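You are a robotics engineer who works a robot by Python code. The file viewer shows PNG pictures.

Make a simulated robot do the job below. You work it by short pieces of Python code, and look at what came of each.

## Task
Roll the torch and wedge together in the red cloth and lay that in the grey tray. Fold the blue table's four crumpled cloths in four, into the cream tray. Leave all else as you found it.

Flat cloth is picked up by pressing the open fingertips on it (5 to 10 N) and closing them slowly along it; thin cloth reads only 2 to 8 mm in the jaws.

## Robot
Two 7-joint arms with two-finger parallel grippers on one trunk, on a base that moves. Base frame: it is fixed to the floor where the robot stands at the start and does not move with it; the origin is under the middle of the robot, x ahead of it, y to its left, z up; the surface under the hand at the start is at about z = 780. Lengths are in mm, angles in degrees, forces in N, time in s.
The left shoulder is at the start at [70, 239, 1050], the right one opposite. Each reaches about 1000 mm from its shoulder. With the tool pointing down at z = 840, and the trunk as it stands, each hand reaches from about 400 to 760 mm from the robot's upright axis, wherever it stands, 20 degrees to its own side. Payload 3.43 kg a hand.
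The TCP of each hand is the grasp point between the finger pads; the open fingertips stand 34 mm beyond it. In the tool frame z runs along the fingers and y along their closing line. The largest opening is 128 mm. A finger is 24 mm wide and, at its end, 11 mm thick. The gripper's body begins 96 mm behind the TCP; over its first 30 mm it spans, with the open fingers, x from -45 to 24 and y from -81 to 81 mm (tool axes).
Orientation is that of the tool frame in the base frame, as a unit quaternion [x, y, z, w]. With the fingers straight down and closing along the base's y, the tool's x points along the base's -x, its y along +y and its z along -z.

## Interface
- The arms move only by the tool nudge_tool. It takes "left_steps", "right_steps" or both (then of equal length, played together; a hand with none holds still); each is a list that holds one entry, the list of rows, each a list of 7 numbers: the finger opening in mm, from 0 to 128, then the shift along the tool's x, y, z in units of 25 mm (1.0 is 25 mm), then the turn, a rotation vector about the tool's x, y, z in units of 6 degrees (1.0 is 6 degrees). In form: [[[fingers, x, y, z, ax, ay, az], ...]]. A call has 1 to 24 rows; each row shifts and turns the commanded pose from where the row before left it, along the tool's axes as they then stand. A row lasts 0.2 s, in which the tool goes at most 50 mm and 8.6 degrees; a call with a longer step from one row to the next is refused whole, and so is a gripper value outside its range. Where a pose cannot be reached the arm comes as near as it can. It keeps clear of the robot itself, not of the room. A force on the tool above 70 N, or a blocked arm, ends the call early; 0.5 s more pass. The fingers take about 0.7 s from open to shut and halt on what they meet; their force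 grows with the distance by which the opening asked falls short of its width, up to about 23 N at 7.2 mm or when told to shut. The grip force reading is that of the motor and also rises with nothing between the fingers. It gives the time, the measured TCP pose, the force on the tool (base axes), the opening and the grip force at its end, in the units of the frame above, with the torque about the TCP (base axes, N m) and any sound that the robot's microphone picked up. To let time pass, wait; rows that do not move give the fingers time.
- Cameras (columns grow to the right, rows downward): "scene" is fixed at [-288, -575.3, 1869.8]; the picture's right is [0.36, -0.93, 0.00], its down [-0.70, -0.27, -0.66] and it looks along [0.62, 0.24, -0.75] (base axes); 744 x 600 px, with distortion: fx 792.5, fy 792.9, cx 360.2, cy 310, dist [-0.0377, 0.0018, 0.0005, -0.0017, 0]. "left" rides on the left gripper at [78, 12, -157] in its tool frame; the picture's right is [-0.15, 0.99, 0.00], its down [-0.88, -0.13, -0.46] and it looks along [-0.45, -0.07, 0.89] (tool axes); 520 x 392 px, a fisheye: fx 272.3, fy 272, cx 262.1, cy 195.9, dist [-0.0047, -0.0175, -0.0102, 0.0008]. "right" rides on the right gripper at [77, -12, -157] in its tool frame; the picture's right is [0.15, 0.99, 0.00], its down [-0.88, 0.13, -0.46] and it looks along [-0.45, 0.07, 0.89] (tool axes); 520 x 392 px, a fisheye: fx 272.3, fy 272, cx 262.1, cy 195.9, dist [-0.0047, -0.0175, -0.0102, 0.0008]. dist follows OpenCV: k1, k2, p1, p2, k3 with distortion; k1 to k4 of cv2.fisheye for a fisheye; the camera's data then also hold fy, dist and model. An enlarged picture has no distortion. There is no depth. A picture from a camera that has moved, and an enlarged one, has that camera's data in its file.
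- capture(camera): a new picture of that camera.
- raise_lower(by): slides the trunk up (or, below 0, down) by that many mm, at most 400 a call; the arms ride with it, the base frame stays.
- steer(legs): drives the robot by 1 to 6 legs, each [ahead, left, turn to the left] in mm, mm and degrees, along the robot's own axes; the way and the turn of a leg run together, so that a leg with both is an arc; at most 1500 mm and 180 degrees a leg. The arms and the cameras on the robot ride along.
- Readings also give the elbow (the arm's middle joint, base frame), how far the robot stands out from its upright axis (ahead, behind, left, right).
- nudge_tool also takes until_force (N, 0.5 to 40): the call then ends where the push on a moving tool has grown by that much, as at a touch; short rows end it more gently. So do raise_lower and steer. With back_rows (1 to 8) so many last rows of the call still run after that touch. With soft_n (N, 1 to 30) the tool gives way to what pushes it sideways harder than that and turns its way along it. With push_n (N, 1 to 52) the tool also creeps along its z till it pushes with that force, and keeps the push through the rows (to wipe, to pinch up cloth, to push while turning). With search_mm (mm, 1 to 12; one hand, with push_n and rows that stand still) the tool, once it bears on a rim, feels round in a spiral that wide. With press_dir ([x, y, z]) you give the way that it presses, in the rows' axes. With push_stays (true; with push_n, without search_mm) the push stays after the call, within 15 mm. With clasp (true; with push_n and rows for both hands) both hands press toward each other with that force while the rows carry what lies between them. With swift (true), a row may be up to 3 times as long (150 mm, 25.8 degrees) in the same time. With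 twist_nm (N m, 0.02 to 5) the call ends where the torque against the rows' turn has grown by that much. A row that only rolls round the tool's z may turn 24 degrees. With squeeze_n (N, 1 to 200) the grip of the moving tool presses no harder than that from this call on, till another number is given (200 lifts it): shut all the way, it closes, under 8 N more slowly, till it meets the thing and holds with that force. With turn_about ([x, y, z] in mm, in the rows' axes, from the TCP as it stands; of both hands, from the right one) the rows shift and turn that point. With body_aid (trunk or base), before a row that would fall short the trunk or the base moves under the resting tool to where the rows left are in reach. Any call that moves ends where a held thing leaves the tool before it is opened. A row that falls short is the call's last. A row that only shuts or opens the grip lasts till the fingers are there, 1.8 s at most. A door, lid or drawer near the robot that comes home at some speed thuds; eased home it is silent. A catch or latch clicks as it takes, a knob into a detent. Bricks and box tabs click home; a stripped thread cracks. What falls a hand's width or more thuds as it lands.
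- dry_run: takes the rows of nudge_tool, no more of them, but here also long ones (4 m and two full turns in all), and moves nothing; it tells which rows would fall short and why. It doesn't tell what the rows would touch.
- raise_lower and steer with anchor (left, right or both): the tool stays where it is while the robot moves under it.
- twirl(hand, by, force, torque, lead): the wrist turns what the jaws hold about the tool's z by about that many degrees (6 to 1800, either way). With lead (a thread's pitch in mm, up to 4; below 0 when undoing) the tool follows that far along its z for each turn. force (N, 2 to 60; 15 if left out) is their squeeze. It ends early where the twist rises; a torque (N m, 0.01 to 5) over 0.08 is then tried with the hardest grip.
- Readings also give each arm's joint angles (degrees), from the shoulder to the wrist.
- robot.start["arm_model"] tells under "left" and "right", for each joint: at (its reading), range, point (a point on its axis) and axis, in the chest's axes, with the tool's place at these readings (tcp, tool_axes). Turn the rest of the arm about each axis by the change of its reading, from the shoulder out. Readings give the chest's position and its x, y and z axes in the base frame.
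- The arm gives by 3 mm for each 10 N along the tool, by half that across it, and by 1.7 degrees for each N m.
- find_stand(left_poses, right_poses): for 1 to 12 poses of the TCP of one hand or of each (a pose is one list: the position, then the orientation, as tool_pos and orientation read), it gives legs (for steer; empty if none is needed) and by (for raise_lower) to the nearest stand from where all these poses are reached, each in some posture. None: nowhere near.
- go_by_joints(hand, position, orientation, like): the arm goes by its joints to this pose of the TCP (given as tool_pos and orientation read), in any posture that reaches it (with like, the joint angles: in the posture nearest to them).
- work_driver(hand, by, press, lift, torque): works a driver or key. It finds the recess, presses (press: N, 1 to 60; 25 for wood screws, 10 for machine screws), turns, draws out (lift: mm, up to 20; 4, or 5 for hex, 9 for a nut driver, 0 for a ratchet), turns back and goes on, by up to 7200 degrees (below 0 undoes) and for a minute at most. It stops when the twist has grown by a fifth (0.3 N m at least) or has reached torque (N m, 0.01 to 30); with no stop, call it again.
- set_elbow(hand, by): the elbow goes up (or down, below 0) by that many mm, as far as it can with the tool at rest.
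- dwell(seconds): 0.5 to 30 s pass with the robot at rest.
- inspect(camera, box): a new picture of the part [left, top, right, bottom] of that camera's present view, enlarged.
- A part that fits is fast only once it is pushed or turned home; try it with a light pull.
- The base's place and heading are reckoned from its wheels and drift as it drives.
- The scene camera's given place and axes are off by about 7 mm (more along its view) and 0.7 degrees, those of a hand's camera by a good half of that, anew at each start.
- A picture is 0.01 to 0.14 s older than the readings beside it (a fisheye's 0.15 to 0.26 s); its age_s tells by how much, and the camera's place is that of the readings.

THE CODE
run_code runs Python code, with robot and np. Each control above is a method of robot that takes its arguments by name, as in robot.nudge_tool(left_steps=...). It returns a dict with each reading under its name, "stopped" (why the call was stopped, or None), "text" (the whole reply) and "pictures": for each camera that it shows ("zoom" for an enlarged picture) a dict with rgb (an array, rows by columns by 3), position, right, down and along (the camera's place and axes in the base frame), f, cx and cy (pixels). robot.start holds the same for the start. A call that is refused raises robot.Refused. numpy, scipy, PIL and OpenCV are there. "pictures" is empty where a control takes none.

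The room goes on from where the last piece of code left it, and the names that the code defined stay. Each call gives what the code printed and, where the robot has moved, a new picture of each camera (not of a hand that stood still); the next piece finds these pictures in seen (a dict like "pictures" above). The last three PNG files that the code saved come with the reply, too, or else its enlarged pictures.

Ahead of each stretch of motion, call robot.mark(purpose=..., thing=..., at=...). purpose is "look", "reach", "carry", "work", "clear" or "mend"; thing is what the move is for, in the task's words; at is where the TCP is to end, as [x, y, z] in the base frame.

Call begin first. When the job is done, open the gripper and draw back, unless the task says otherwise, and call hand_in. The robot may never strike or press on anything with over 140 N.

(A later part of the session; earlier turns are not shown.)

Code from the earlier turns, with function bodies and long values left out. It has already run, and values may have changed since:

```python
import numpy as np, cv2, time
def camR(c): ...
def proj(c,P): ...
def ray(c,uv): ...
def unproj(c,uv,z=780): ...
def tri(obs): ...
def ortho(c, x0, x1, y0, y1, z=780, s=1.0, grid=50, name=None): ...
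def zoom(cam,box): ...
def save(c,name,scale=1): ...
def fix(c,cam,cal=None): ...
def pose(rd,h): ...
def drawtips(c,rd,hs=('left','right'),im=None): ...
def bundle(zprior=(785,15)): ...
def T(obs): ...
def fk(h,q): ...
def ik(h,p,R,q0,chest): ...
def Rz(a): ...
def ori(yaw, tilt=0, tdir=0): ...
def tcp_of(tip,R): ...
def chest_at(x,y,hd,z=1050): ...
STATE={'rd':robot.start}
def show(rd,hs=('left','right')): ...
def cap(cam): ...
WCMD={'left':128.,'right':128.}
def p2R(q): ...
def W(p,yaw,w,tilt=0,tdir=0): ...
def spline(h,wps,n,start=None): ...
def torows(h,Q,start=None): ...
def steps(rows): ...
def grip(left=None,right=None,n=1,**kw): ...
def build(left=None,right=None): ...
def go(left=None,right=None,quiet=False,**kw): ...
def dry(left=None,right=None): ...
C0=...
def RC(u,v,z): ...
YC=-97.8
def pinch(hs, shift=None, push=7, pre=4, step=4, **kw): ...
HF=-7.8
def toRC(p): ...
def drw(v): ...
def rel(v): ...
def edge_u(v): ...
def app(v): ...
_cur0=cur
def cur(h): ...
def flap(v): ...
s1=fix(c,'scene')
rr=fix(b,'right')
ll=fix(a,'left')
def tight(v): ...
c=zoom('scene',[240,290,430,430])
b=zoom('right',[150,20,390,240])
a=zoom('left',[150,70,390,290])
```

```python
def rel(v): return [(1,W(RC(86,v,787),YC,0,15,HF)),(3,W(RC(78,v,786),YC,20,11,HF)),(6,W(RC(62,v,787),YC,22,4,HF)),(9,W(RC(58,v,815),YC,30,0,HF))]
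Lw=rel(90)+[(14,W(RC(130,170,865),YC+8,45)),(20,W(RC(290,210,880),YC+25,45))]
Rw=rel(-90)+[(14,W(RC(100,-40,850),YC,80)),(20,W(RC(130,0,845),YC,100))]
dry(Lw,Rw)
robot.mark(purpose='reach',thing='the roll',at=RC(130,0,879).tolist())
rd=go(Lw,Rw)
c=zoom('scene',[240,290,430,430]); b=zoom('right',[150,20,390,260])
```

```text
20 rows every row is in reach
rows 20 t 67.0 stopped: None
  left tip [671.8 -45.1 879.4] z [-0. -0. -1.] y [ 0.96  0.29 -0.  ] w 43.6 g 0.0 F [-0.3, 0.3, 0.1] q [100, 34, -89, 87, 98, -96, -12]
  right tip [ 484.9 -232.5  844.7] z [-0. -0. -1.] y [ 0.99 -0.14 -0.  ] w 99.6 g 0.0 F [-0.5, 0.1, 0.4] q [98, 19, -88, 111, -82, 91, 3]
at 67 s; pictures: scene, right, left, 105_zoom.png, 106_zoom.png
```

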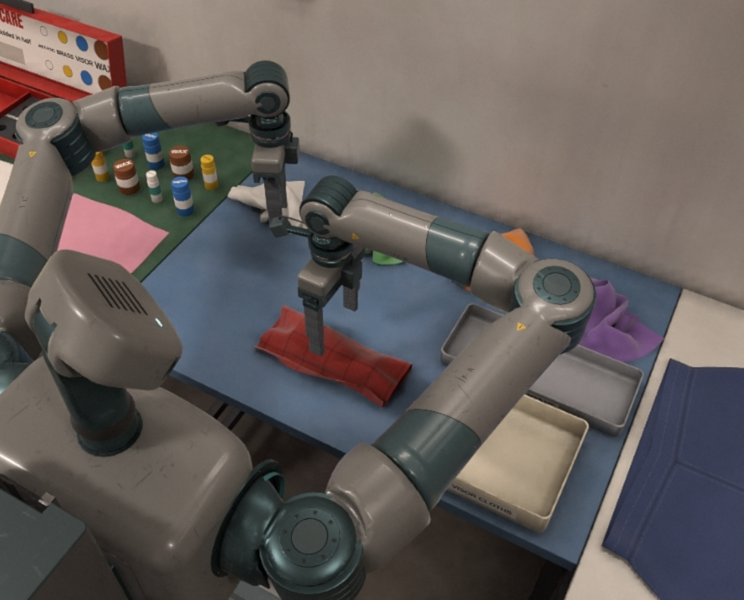

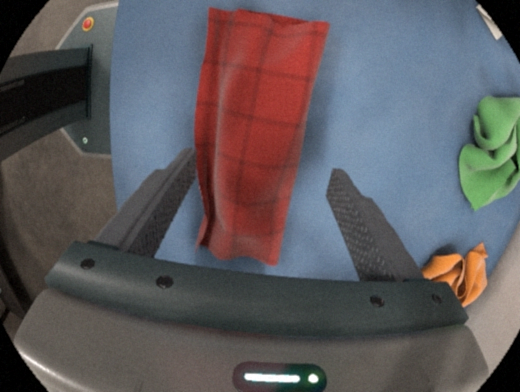

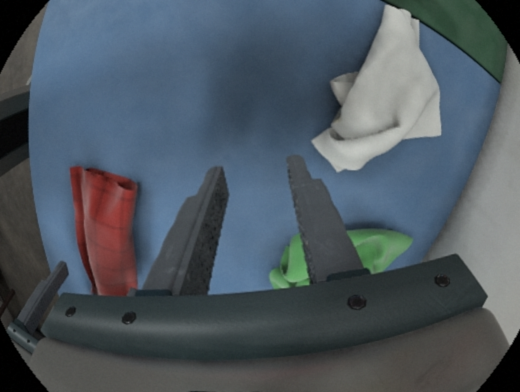

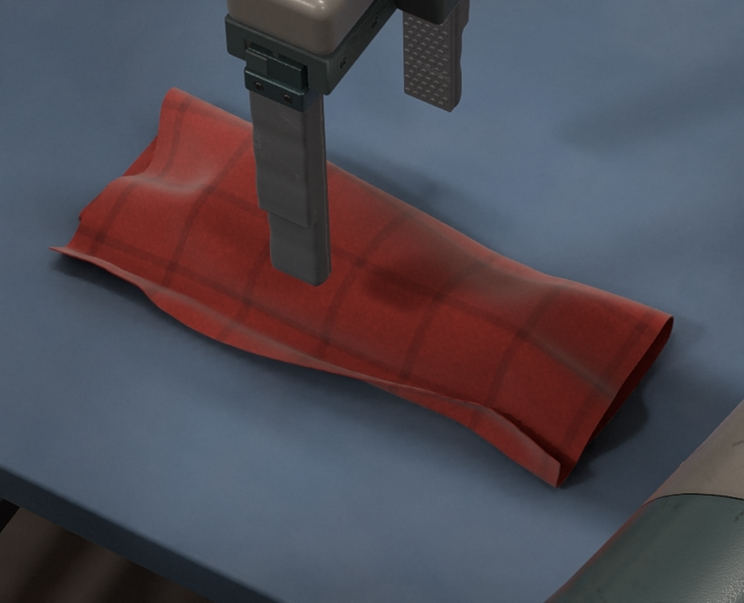

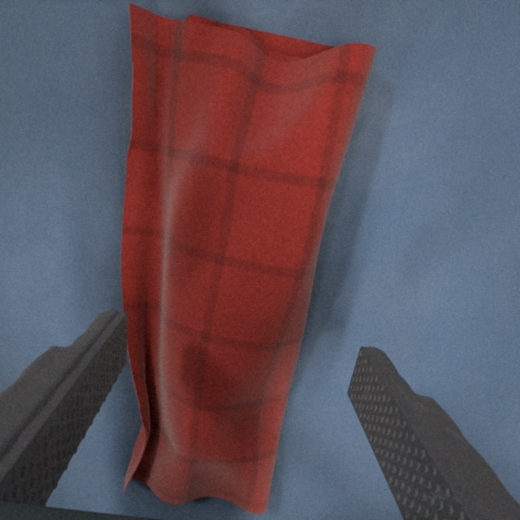

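```python
s1=fix(c,'scene'); rr=fix(b,'right')
print('far silhouette',toRC(unproj(rr,[(374,50),(330,190),(308,280),(300,345),(286,400),(266,512)],797)))
print('near shoulder',toRC(unproj(rr,[(168,150),(163,235),(160,315),(158,400)],797)))
print('tail edge',toRC(unproj(rr,[(130,5),(130,145),(123,230),(125,305),(146,430),(124,490)],788)))
for p,q in [((49,248),(130,4)),((557,487),(124,491)),((480,402),(146,430)),((222,341),(123,231))]:
    P,e=tri([(s1,p),(rr,q)]); print(toRC(P),e)
sc=fix(cap('scene'),'scene')
ortho(fix(cap('right'),'right'),380,620,-400,-60,z=797,s=2.5,name='a.png')
ortho(sc,250,720,-780,-330,z=812,s=2,name='b.png')
```

```text
far silhouette [[ 166.9  121.8  797. ]
 [ 161.2   67.6  797. ]
 [ 159.9   25.2  797. ]
 [ 163.   -10.   797. ]
 [ 161.9  -44.5  797. ]
 [ 164.7 -129.4  797. ]]
near shoulder [[ 85.2  73.3 797. ]
 [ 85.4  36.5 797. ]
 [ 86.5  -4.  797. ]
 [ 88.6 -55.2 797. ]]
tail edge [[  64.6  124.   788. ]
 [  66.3   72.8  788. ]
 [  64.    34.5  788. ]
 [  66.1   -4.2  788. ]
 [  81.3  -82.6  788. ]
 [  69.  -132.2  788. ]]
[[ 65.  124.8 792.1]] [1.4, 1.4]
[[  67.5 -129.3  789.9]] [2.7, 2.7]
[[ 83.2 -79.8 793.9]] [1.4, 1.4]
[[ 63.1  34.5 786.2]] [0.9, 0.9]
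at 67 s; pictures: a.png, b.png
```

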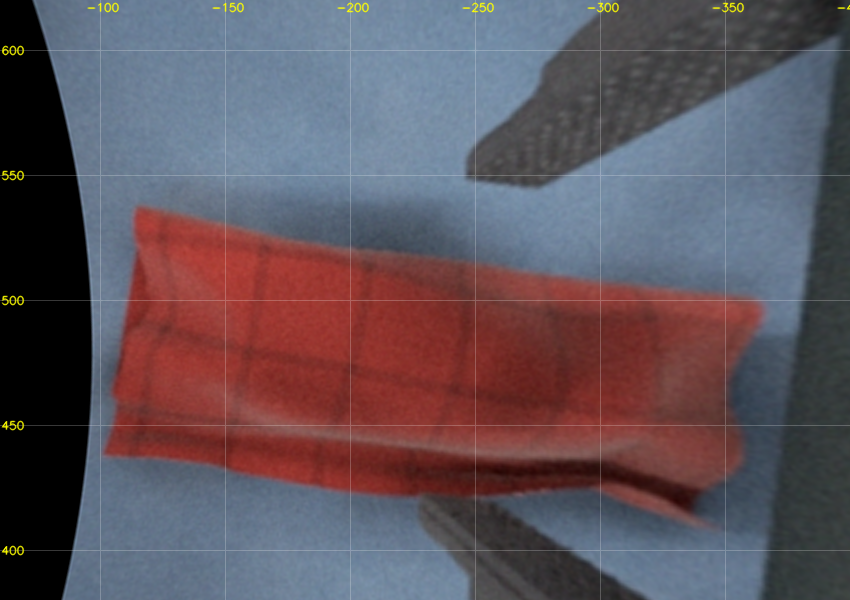

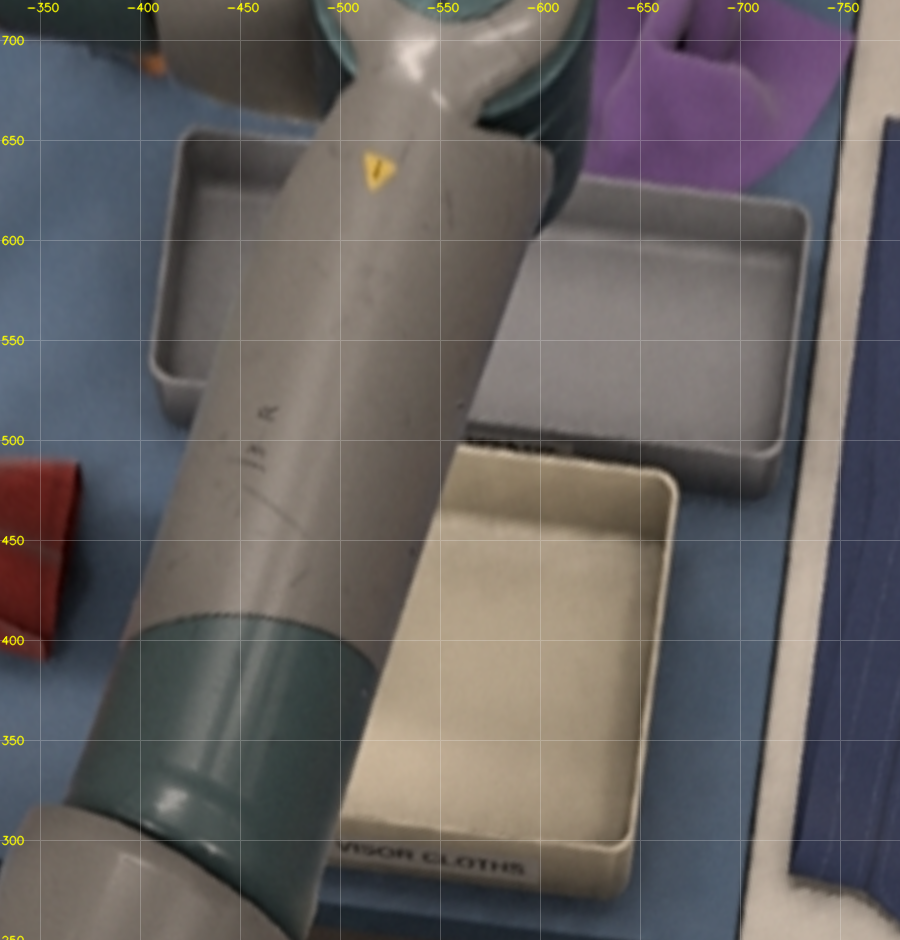

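```python
robot.mark(purpose='reach',thing='the roll',at=RC(124,0,821).tolist())
rd=go(None,[(4,W(RC(124,0,812),YC,88)),(8,W(RC(124,0,787),YC,88))])
rd=grip(right=[80,72,66,60,54,48,44,44],squeeze_n=12)
c=zoom('scene',[240,290,430,430]); b=zoom('right',[130,0,400,260])
```

```text
rows 8 t 69.1 stopped: None
  right tip [ 478.7 -230.7  786.6] z [ 0.    0.01 -1.  ] y [ 0.99 -0.14  0.  ] w 89.6 g 0.1 F [-0.8, -0.2, 0.3] q [92, 20, -92, 114, -88, 88, 5]
t 76.5 stopped: None
  right tip [ 479.  -230.7  787.2] z [-0.  0. -1.] y [ 0.99 -0.14 -0.  ] w 62.0 g 10.9 F [-0.2, -0.3, 2.6] q [93, 19, -92, 113, -88, 88, 4]
at 77 s; pictures: scene, right, 112_zoom.png, 113_zoom.png
```

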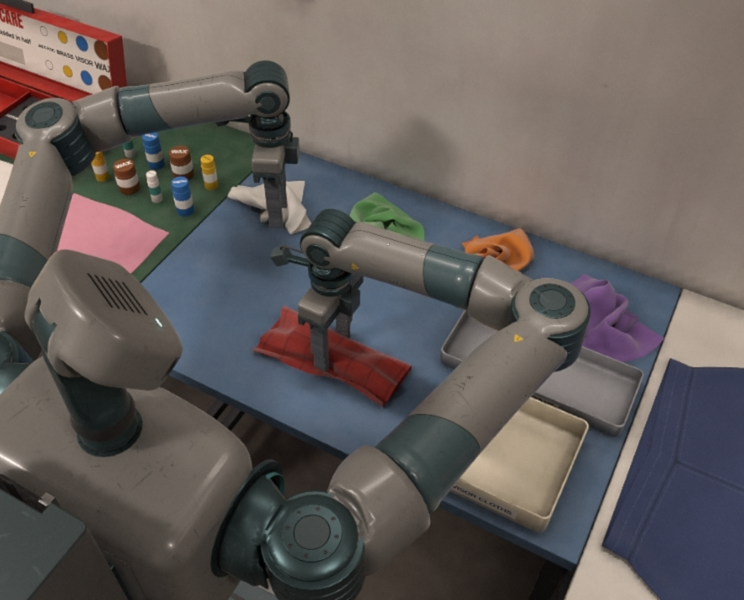

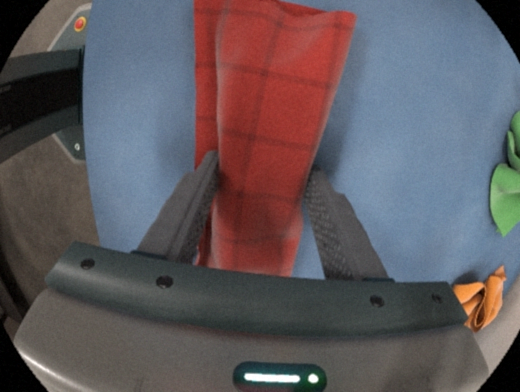

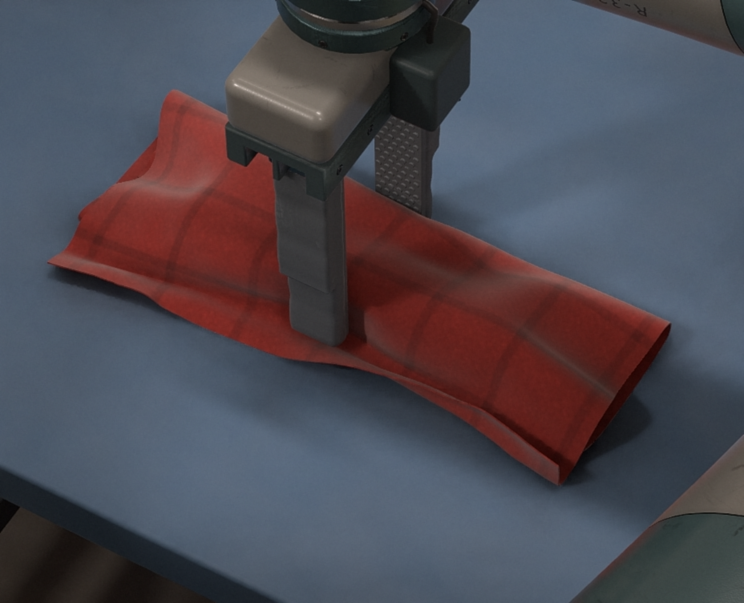

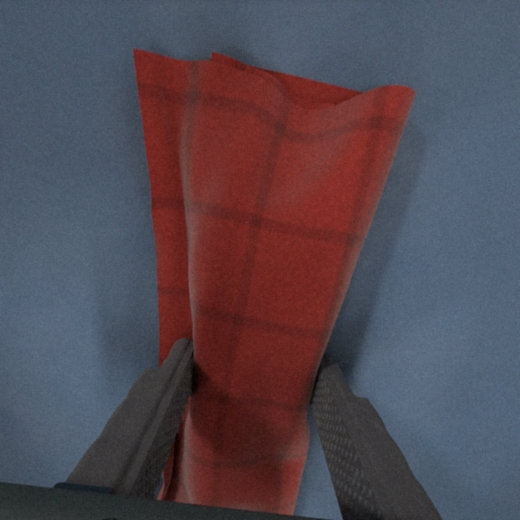

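```python
G0=np.array([574,-571.]); hg=np.radians(-6.6); UG=np.array([np.cos(hg),np.sin(hg)]); VG=np.array([-np.sin(hg),np.cos(hg)])
def GT(u,v,z): return np.r_[G0+u*UG+v*VG,z]
YG=-96.6
Rw=[(6,W(RC(130,-8,845),YC,44)),(12,W((545,-400,866),YG,44)),(18,W(GT(18,12,858),YG,44)),(22,W(GT(20,3,838),YG,44))]
dry(None,Rw)
robot.mark(purpose='carry',thing='the roll, to the grey tray',at=GT(0,3,824).tolist())
rd=go(None,Rw)
c=zoom('scene',[430,270,670,450]); b=zoom('right',[130,0,400,260])
```

```text
22 rows every row is in reach
rows 22 t 82.2 stopped: None
  right tip [ 594.7 -569.9  837.6] z [ 0. -0. -1.] y [ 0.99 -0.11  0.  ] w 60.8 g 11.0 F [-0.2, -0.3, -1.8] q [96, 48, -90, 90, -86, 95, -48]
at 82 s; pictures: scene, right, 117_zoom.png, 118_zoom.png
```

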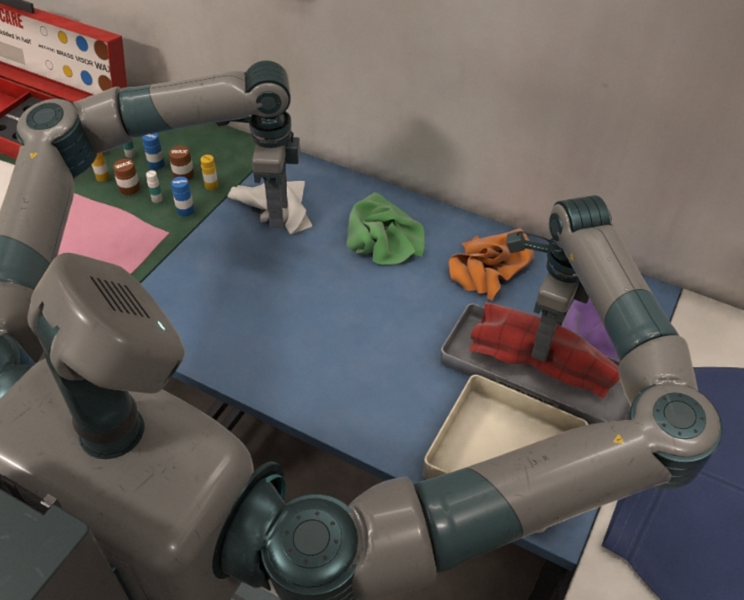

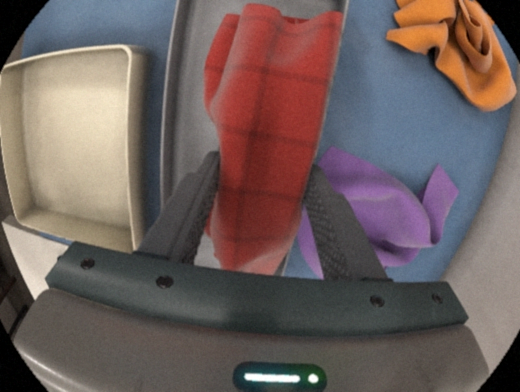

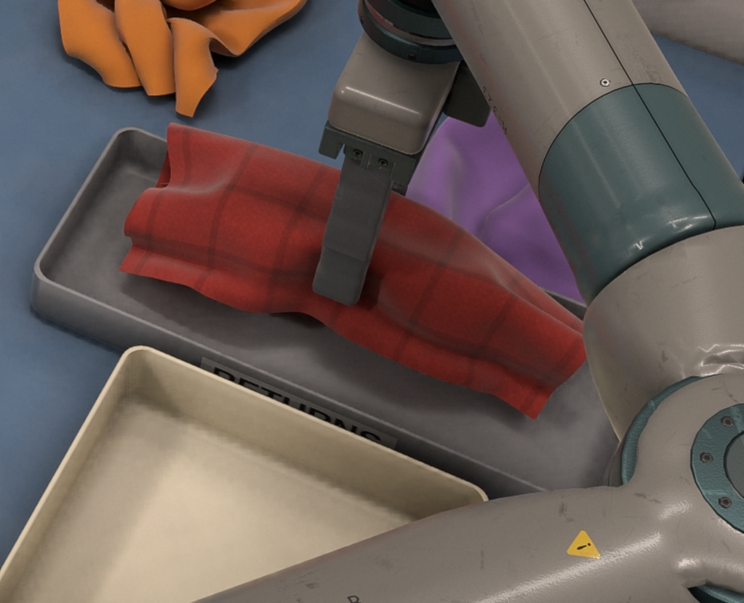

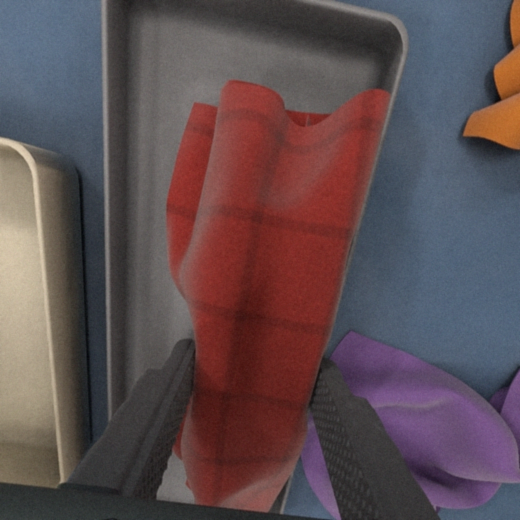

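```python
def toG(p): p=np.atleast_2d(p); d=p[:,:2]-G0; return np.c_[d@UG,d@VG,p[:,2]].round(1)
s1=fix(c,'scene'); rr=fix(b,'right')
for p,q in [((120,270),(195,103)),((205,290),(168,209)),((125,128),(403,25)),((192,117),(463,135))]:
    P,e=tri([(s1,p),(rr,q)]); print(toG(P),e)
print('tail at u=-15', [toG(unproj(s1,uv,z)) for uv,z in [((320,320),815),((400,362),812),((535,418),812)]])
print('near rim',toG(unproj(rr,[(104,50),(106,250),(109,420)],812)),'far rim',toG(unproj(rr,[(404,60),(385,130),(356,240),(288,505)],812)))
PUR1=zoom('right',[280,120,480,300]); OR1=zoom('right',[370,0,520,130])
save(PUR1,'a.png',1.6); save(OR1,'b.png',1.6)
```

```text
[[-26.4 119.5 799.7]] [0.1, 0.1]
[[-32.9  71.1 819.4]] [1.8, 1.8]
[[ 58.7 154.3 816.1]] [0.1, 0.1]
[[111.  129.3 786.9]] [0.3, 0.3]
tail at u=-15 [array([[-18.7,   7.6, 815. ]]), array([[-22.7, -39.5, 812. ]]), array([[ -23.9, -113.8,  812. ]])]
near rim [[-64.5 129.5 812. ]
 [-66.2  48.7 812. ]
 [-67.7 -56.4 812. ]] far rim [[  63.8  145.2  812. ]
 [  63.3  120.1  812. ]
 [  62.9   72.7  812. ]
 [  62.5 -111.4  812. ]]
at 82 s; pictures: a.png, b.png
```

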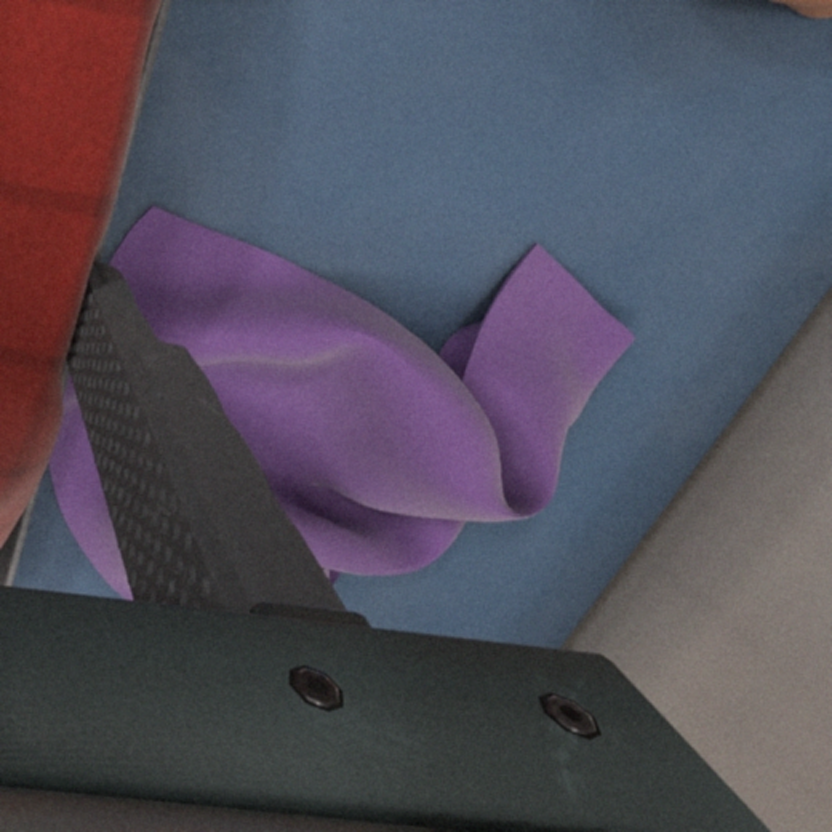

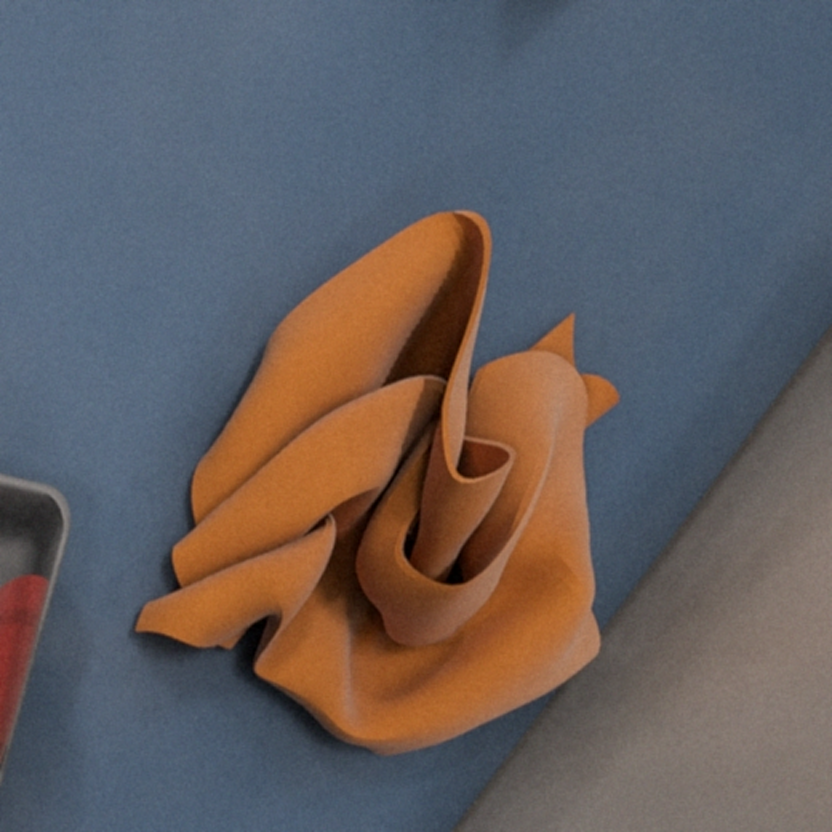

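```python
Rw=[(4,W(GT(14,3,816),YG,44)),(7,W(GT(12,3,805),YG,44)),(11,W(GT(-1,3,798),YG,44)),(15,W(GT(-12,3,793),YG,44))]
rd=go(None,Rw)
c=zoom('scene',[430,290,650,450]); b=zoom('right',[130,0,400,260])
```

```text
rows 15 t 85.7 stopped: None
  right tip [ 564.6 -566.3  796.8] z [ 0.02  0.01 -1.  ] y [ 0.99 -0.12  0.02] w 60.4 g 13.5 F [4.6, -0.4, 6.8] q [93, 52, -90, 98, -89, 90, -44]
at 86 s; pictures: scene, right, 123_zoom.png, 124_zoom.png
```

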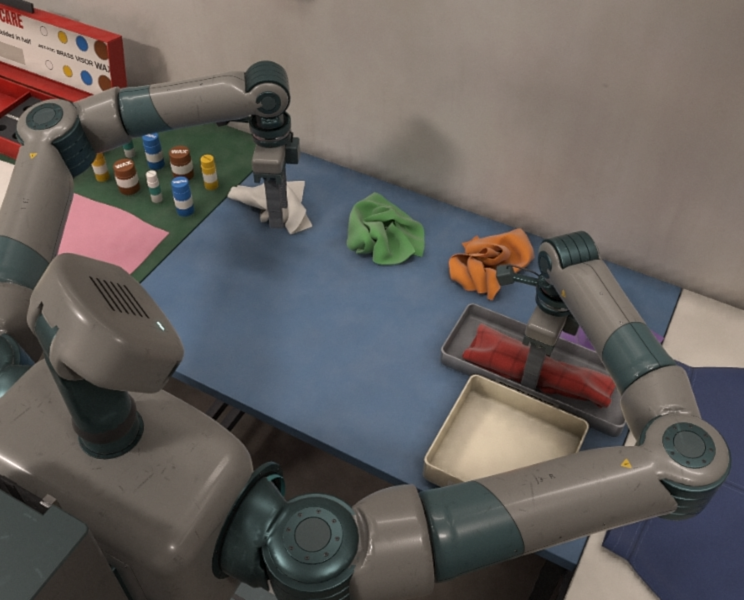

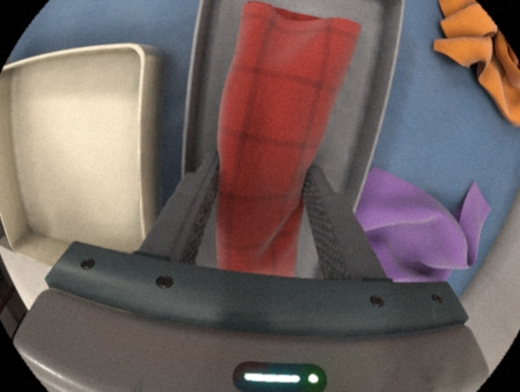

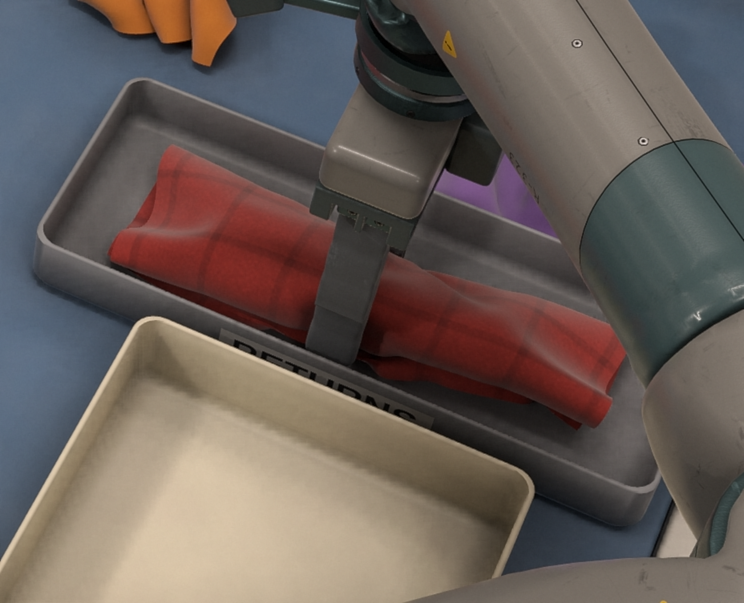

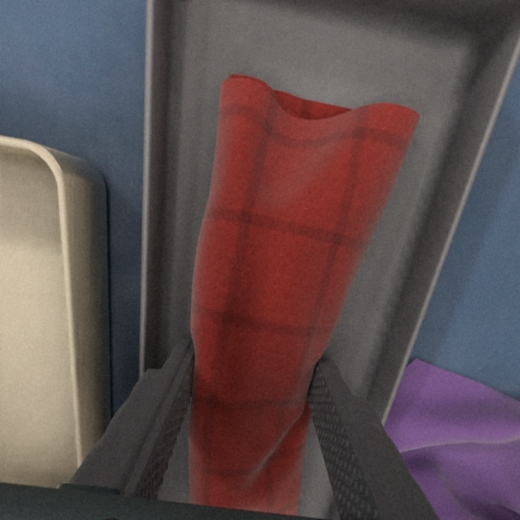

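```python
robot.mark(purpose='clear',thing='the roll',at=[640,-380,930])
Rw=[(1,W(GT(-9,3,796),YG,60)),(3,W(GT(-8,3,797),YG,74)),(8,W(GT(-6,3,850),YG,74)),(13,W((600,-480,892),-85,60)),(18,W((655,-360,895),-65,45))]
rd=go(None,Rw,squeeze_n=200)
c=zoom('scene',[430,290,650,450]); G1=zoom('right',[250,0,520,230]); W1=zoom('left',[290,0,470,190])
save(G1,'b.png',1.6); save(W1,'c.png',1.6); save(c,'a.png')
```

```text
rows 18 t 90.8 stopped: None
  right tip [ 653.3 -360.2  891.4] z [-0.02 -0.   -1.  ] y [ 0.9   0.43 -0.02] w 46.4 g 0.1 F [-0.4, -0.3, 0.2] q [98, 23, -86, 78, -84, 99, -66]
  !! right off by [-1.7 -0.2 -3.6]
at 91 s; pictures: scene, right, b.png, c.png, a.png
```

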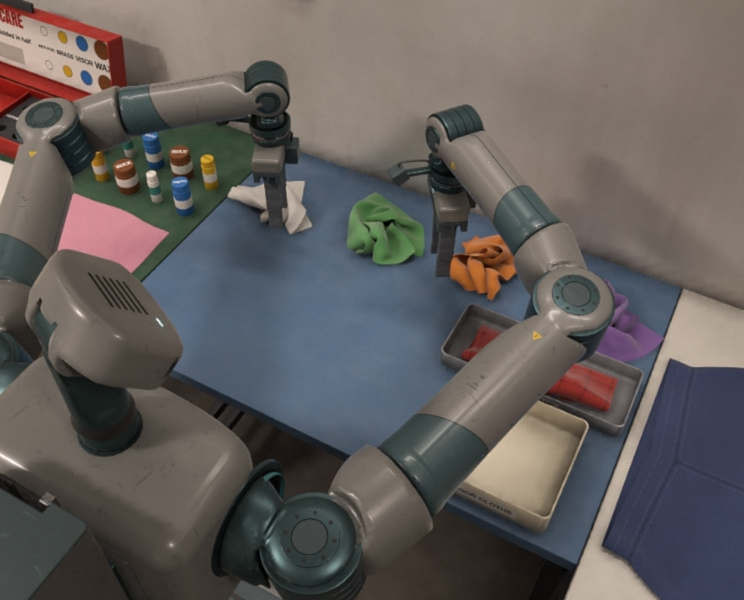

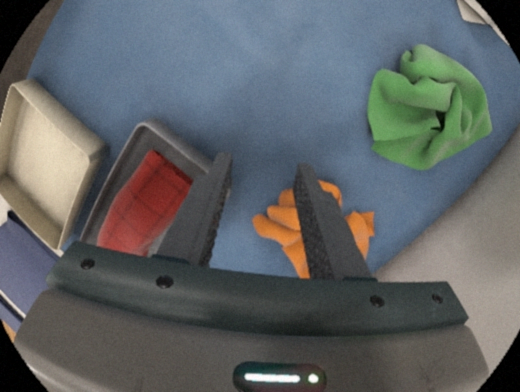

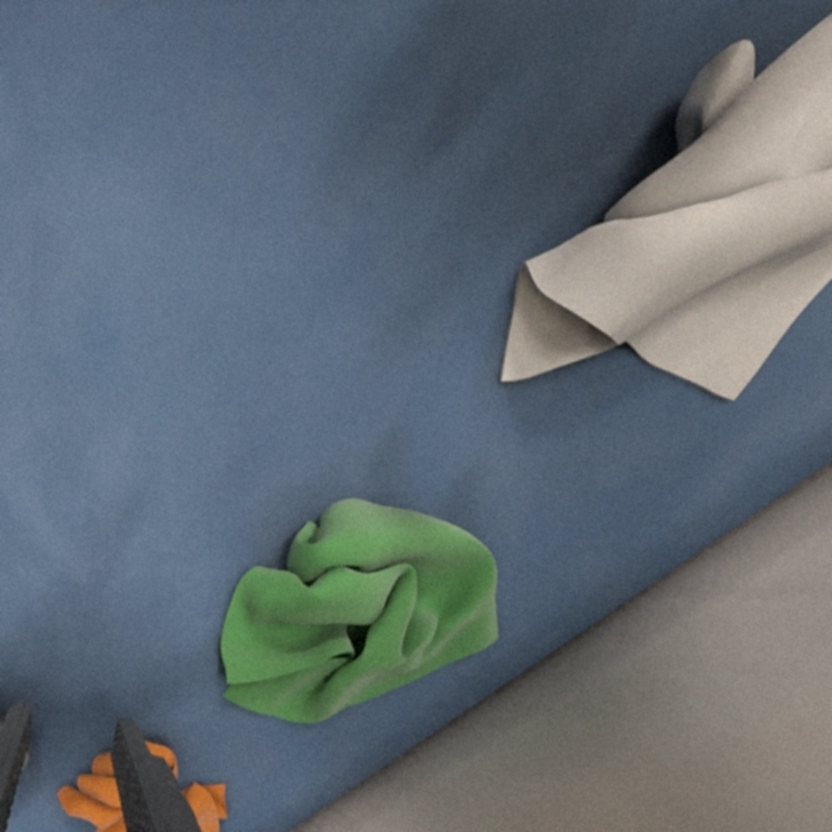

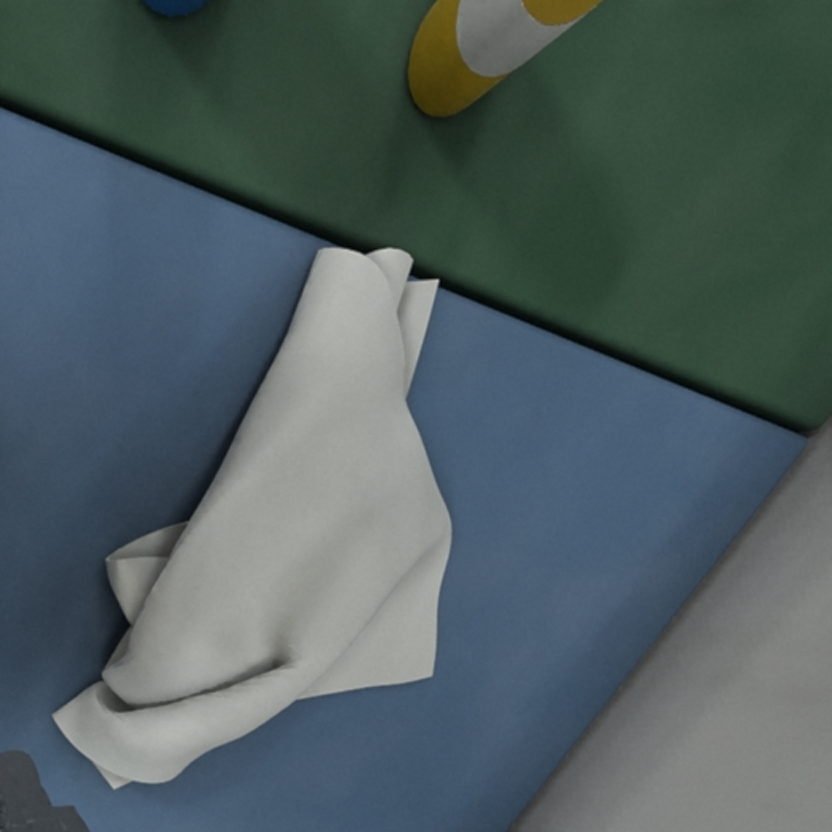

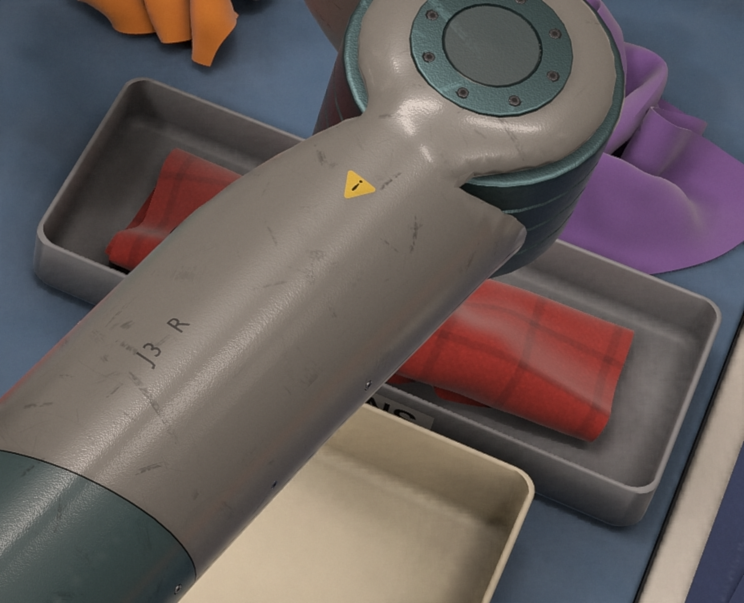

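```python
CMD={}
def cur(h):
    q=_cur0(h); F=np.array(STATE['rd'][h+'_force'])
    if np.linalg.norm(F)>2.5:
        if h in CMD and np.linalg.norm(CMD[h][:3]-q[:3])<8: return np.r_[CMD[h][:6],WCMD[h]]
        if F[2]>3: q[2]-=0.33*F[2]
    return q
_go0=go
def go(left=None,right=None,quiet=False,**kw):
    Q,_=build(left,right); rd=_go0(left,right,quiet,**kw)
    for h in Q:
        if rd['stopped'] or kw.get('push_n') or kw.get('until_force'): CMD.pop(h,None)
        else: CMD[h]=Q[h][-1]
    return rd
_pinch0=pinch
def pinch(hs,**kw):
    for h in hs: CMD.pop(h,None)
    return _pinch0(hs,**kw)
sw=fix(C0['white'],'scene'); g1=fix(G1,'right'); w1=fix(W1,'left')
k=1/1.6
for n,o in {'A':[(sw,(596,462)),(g1,(501*k,381*k)),(w1,(114*k,789*k))],'B':[(sw,(551,189)),(g1,(735*k,400*k)),(w1,(433*k,677*k))],'C':[(sw,(146,214)),(w1,(438*k,279*k))],
 'foldA':[(sw,(467,509)),(g1,(527*k,262*k)),(w1,(53*k,714*k))],'arch':[(sw,(558,362)),(g1,(622*k,345*k)),(w1,(165*k,783*k))],'D?':[(sw,(290,433)),(w1,(106*k,559*k))]}.items(): print(n,T(o))
a=zoom('right',[440,0,520,60]); save(a,'a.png',2)
b=zoom('left',[300,70,450,190]); save(b,'b.png',2)
save(C0['white'],'c.png',1.5)
```

```text
A (array([765.6, -67. , 779.1]), [1.5, 0.8, 2.0])
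B (array([890.3,   4.9, 778.6]), [2.3, 0.2, 2.3])
C (array([828.7, 133.9, 773.1]), [1.2, 1.2])
foldA (array([729. , -35.9, 779.5]), [1.1, 0.5, 1.0])
arch (array([780.2, -50.6, 808.9]), [4.6, 6.5, 2.9])
D? (array([733.9,  30.1, 785.9]), [1.3, 1.3])
at 91 s; pictures: a.png, b.png, c.png
```

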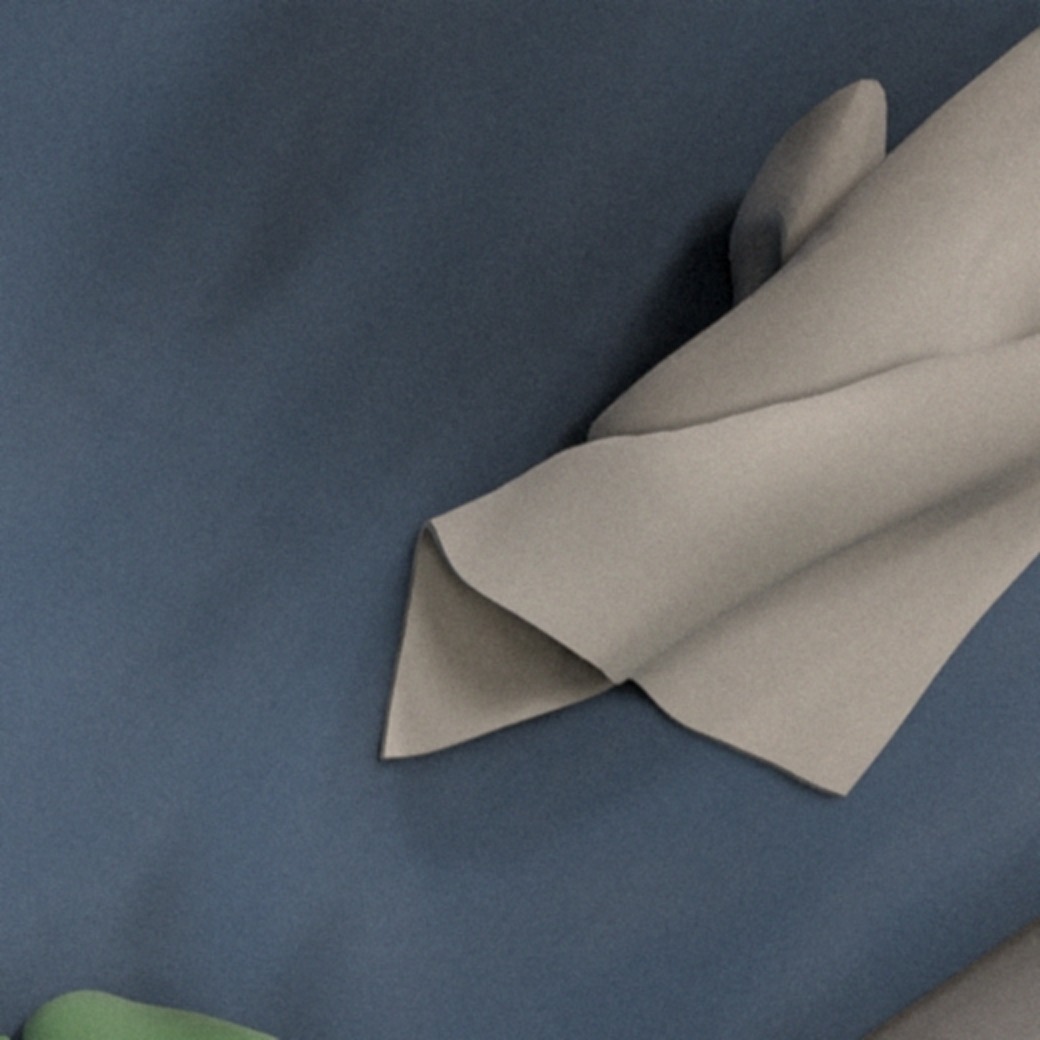

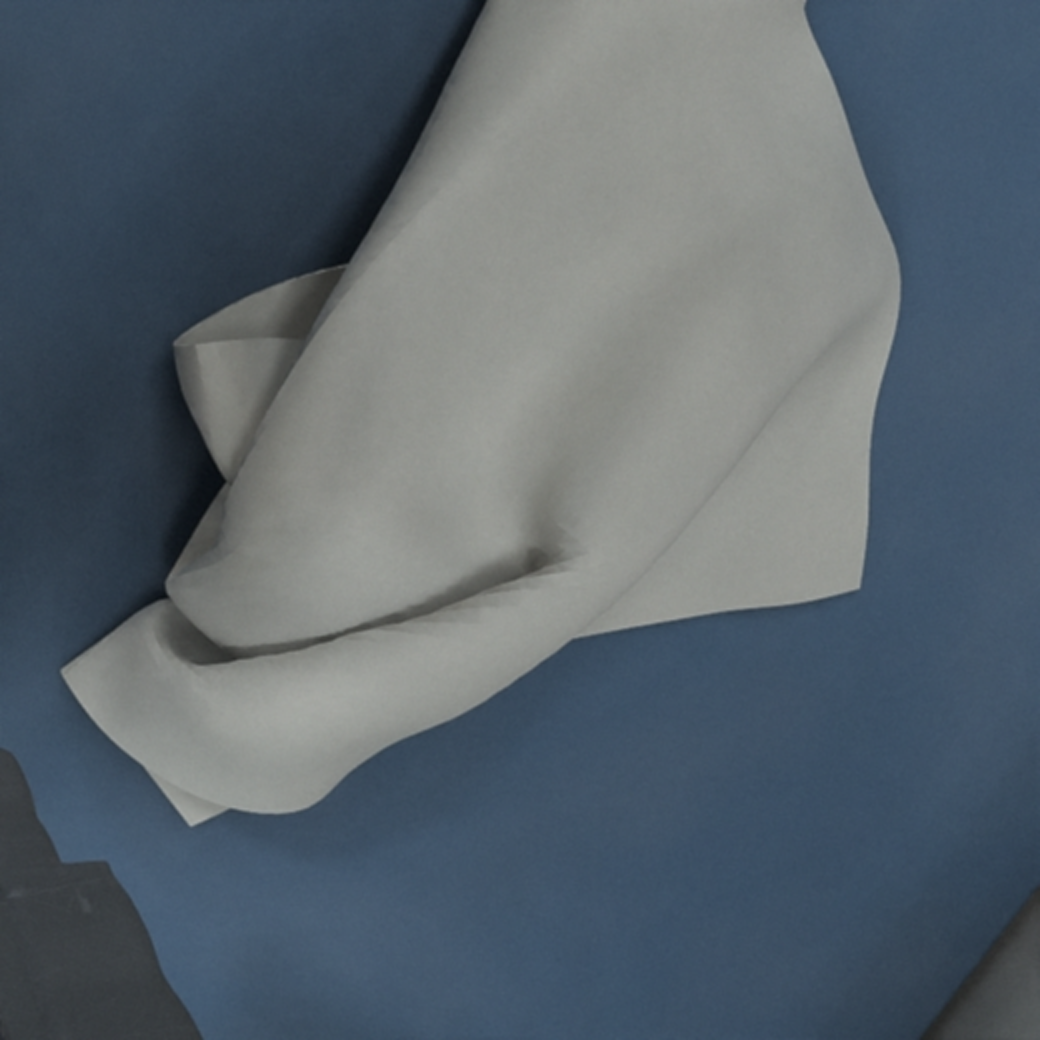

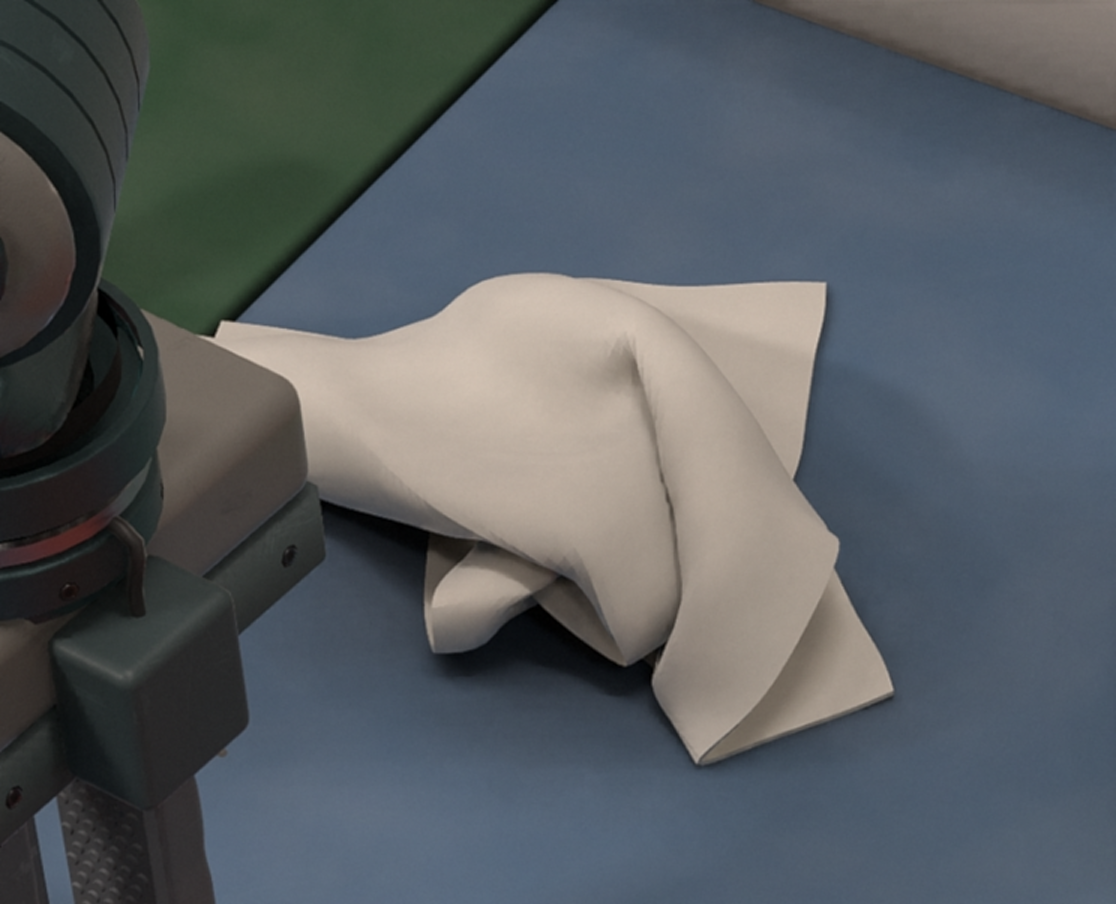

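```python
def dirv(a): return np.array([np.cos(np.radians(a)),np.sin(np.radians(a)),0])
B=np.array([889,5,781.]); 
print(unproj(fix(b,'left'),np.array([(860,589),(700,616),(580,637),(868,480),(875,400)])/2,781).round(1))
tp=B+12*dirv(157)
Lw=[(7,W((800,-10,875),-42,32,10,-23)),(11,W(tp+[-8,3,50],-26,27,17,-23)),(15,W(tp+[-3,1,18],-23,27,18,-23))]
dry(Lw)
robot.mark(purpose='reach',thing='far corner of the white cloth',at=(tp+[-10,4,36]).tolist())
rd=go(Lw)
def tipview(h,z=781,half=60,s=5,center=None,name=None):
    rd=STATE['rd']; q=_cur0(h); c0=q[:2] if center is None else np.array(center[:2])
    cc=fix(cap(h),h); uv=proj(cc,np.array([[c0[0]+i*half,c0[1]+j*half,z] for i in(-1,1) for j in(-1,1)]))
    lo=np.clip(uv.min(0),0,[519,391]); hi=np.clip(uv.max(0),1,[520,392])
    zc=fix(zoom(h,[*lo,*hi]),h)
    im=ortho(zc,c0[0]-half,c0[0]+half,c0[1]-half,c0[1]+half,z=z,s=s,grid=20)
    p,R=pose(rd,h); w=rd[h+'_width']/2
    for sg in (1,-1):
        P=p+R.apply(np.array([[12,sg*w,34],[-12,sg*w,34],[-12,sg*(w+9),34],[12,sg*(w+9),34]]))
        px=np.c_[(c0[1]+half-P[:,1])*s,(c0[0]+half-P[:,0])*s]; cv2.polylines(im,[np.int32(px*16)],True,(255,0,255),1,cv2.LINE_AA,4)
    if name: save(im,name)
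    return im
tipview('left',name='a.png',s=6);
```

```text
[[890.7   4.5 781. ]
 [860.   -5.7 781. ]
 [836.8 -13.6 781. ]
 [881.3  25.  781. ]
 [875.   39.2 781. ]]
15 rows every row is in reach
rows 15 t 94.4 stopped: None
  left tip [874.9  11.5 798.9] z [ 0.28 -0.12 -0.95] y [ 0.39  0.92 -0.  ] w 28.8 g 0.0 F [1.0, -0.8, 0.0] q [90, 29, -89, 55, 86, -73, 11]
at 94 s; pictures: scene, left, a.png
```

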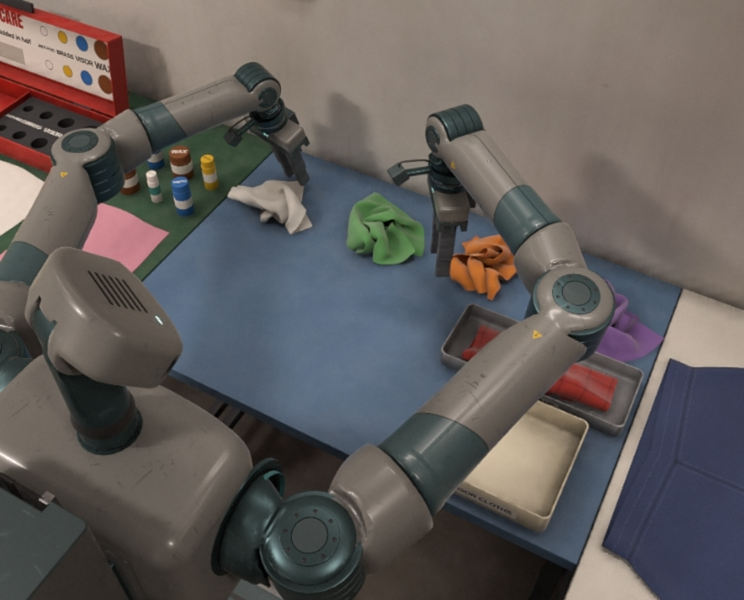

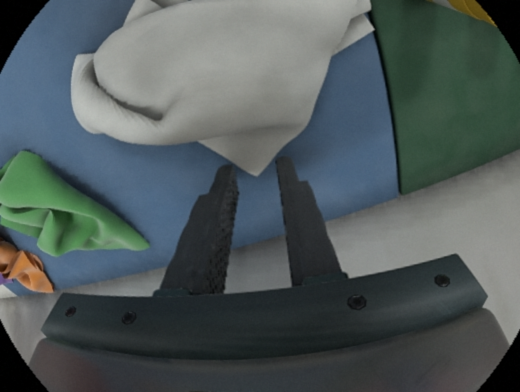

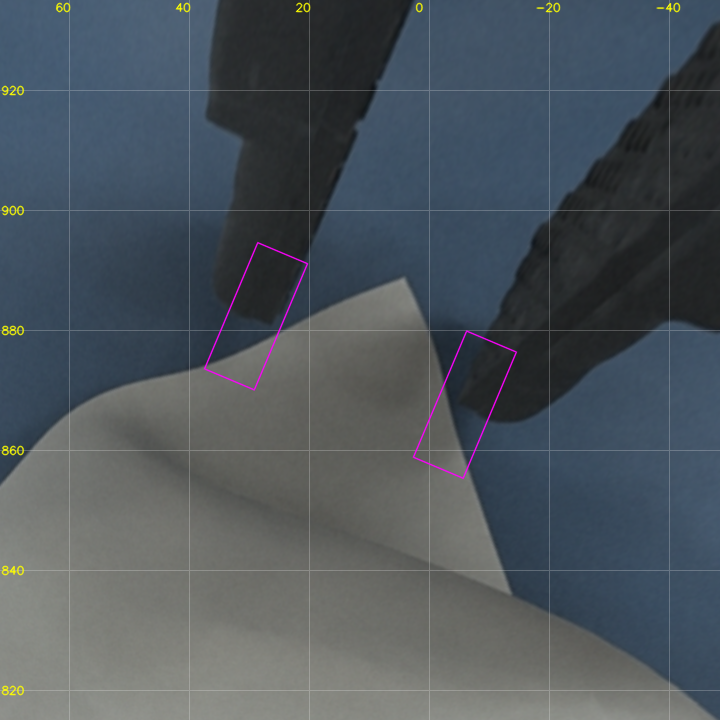

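```python
rd=go([(3,W((874,10,787),-23,28,18,-23))],quiet=True)
rd=pinch(['left'],pre=3,step=3.6)
a=zoom('left',[190,90,330,230])
```

```text
t 98.3 stopped: None
  left tip [875.7   8.9 785.3] z [ 0.28 -0.12 -0.95] y [ 0.39  0.92 -0.  ] w 2.4 g 15.1 F [0.5, -1.4, 7.9] q [89, 29, -88, 54, 85, -72, 10]
at 98 s; pictures: scene, left, 140_zoom.png
```

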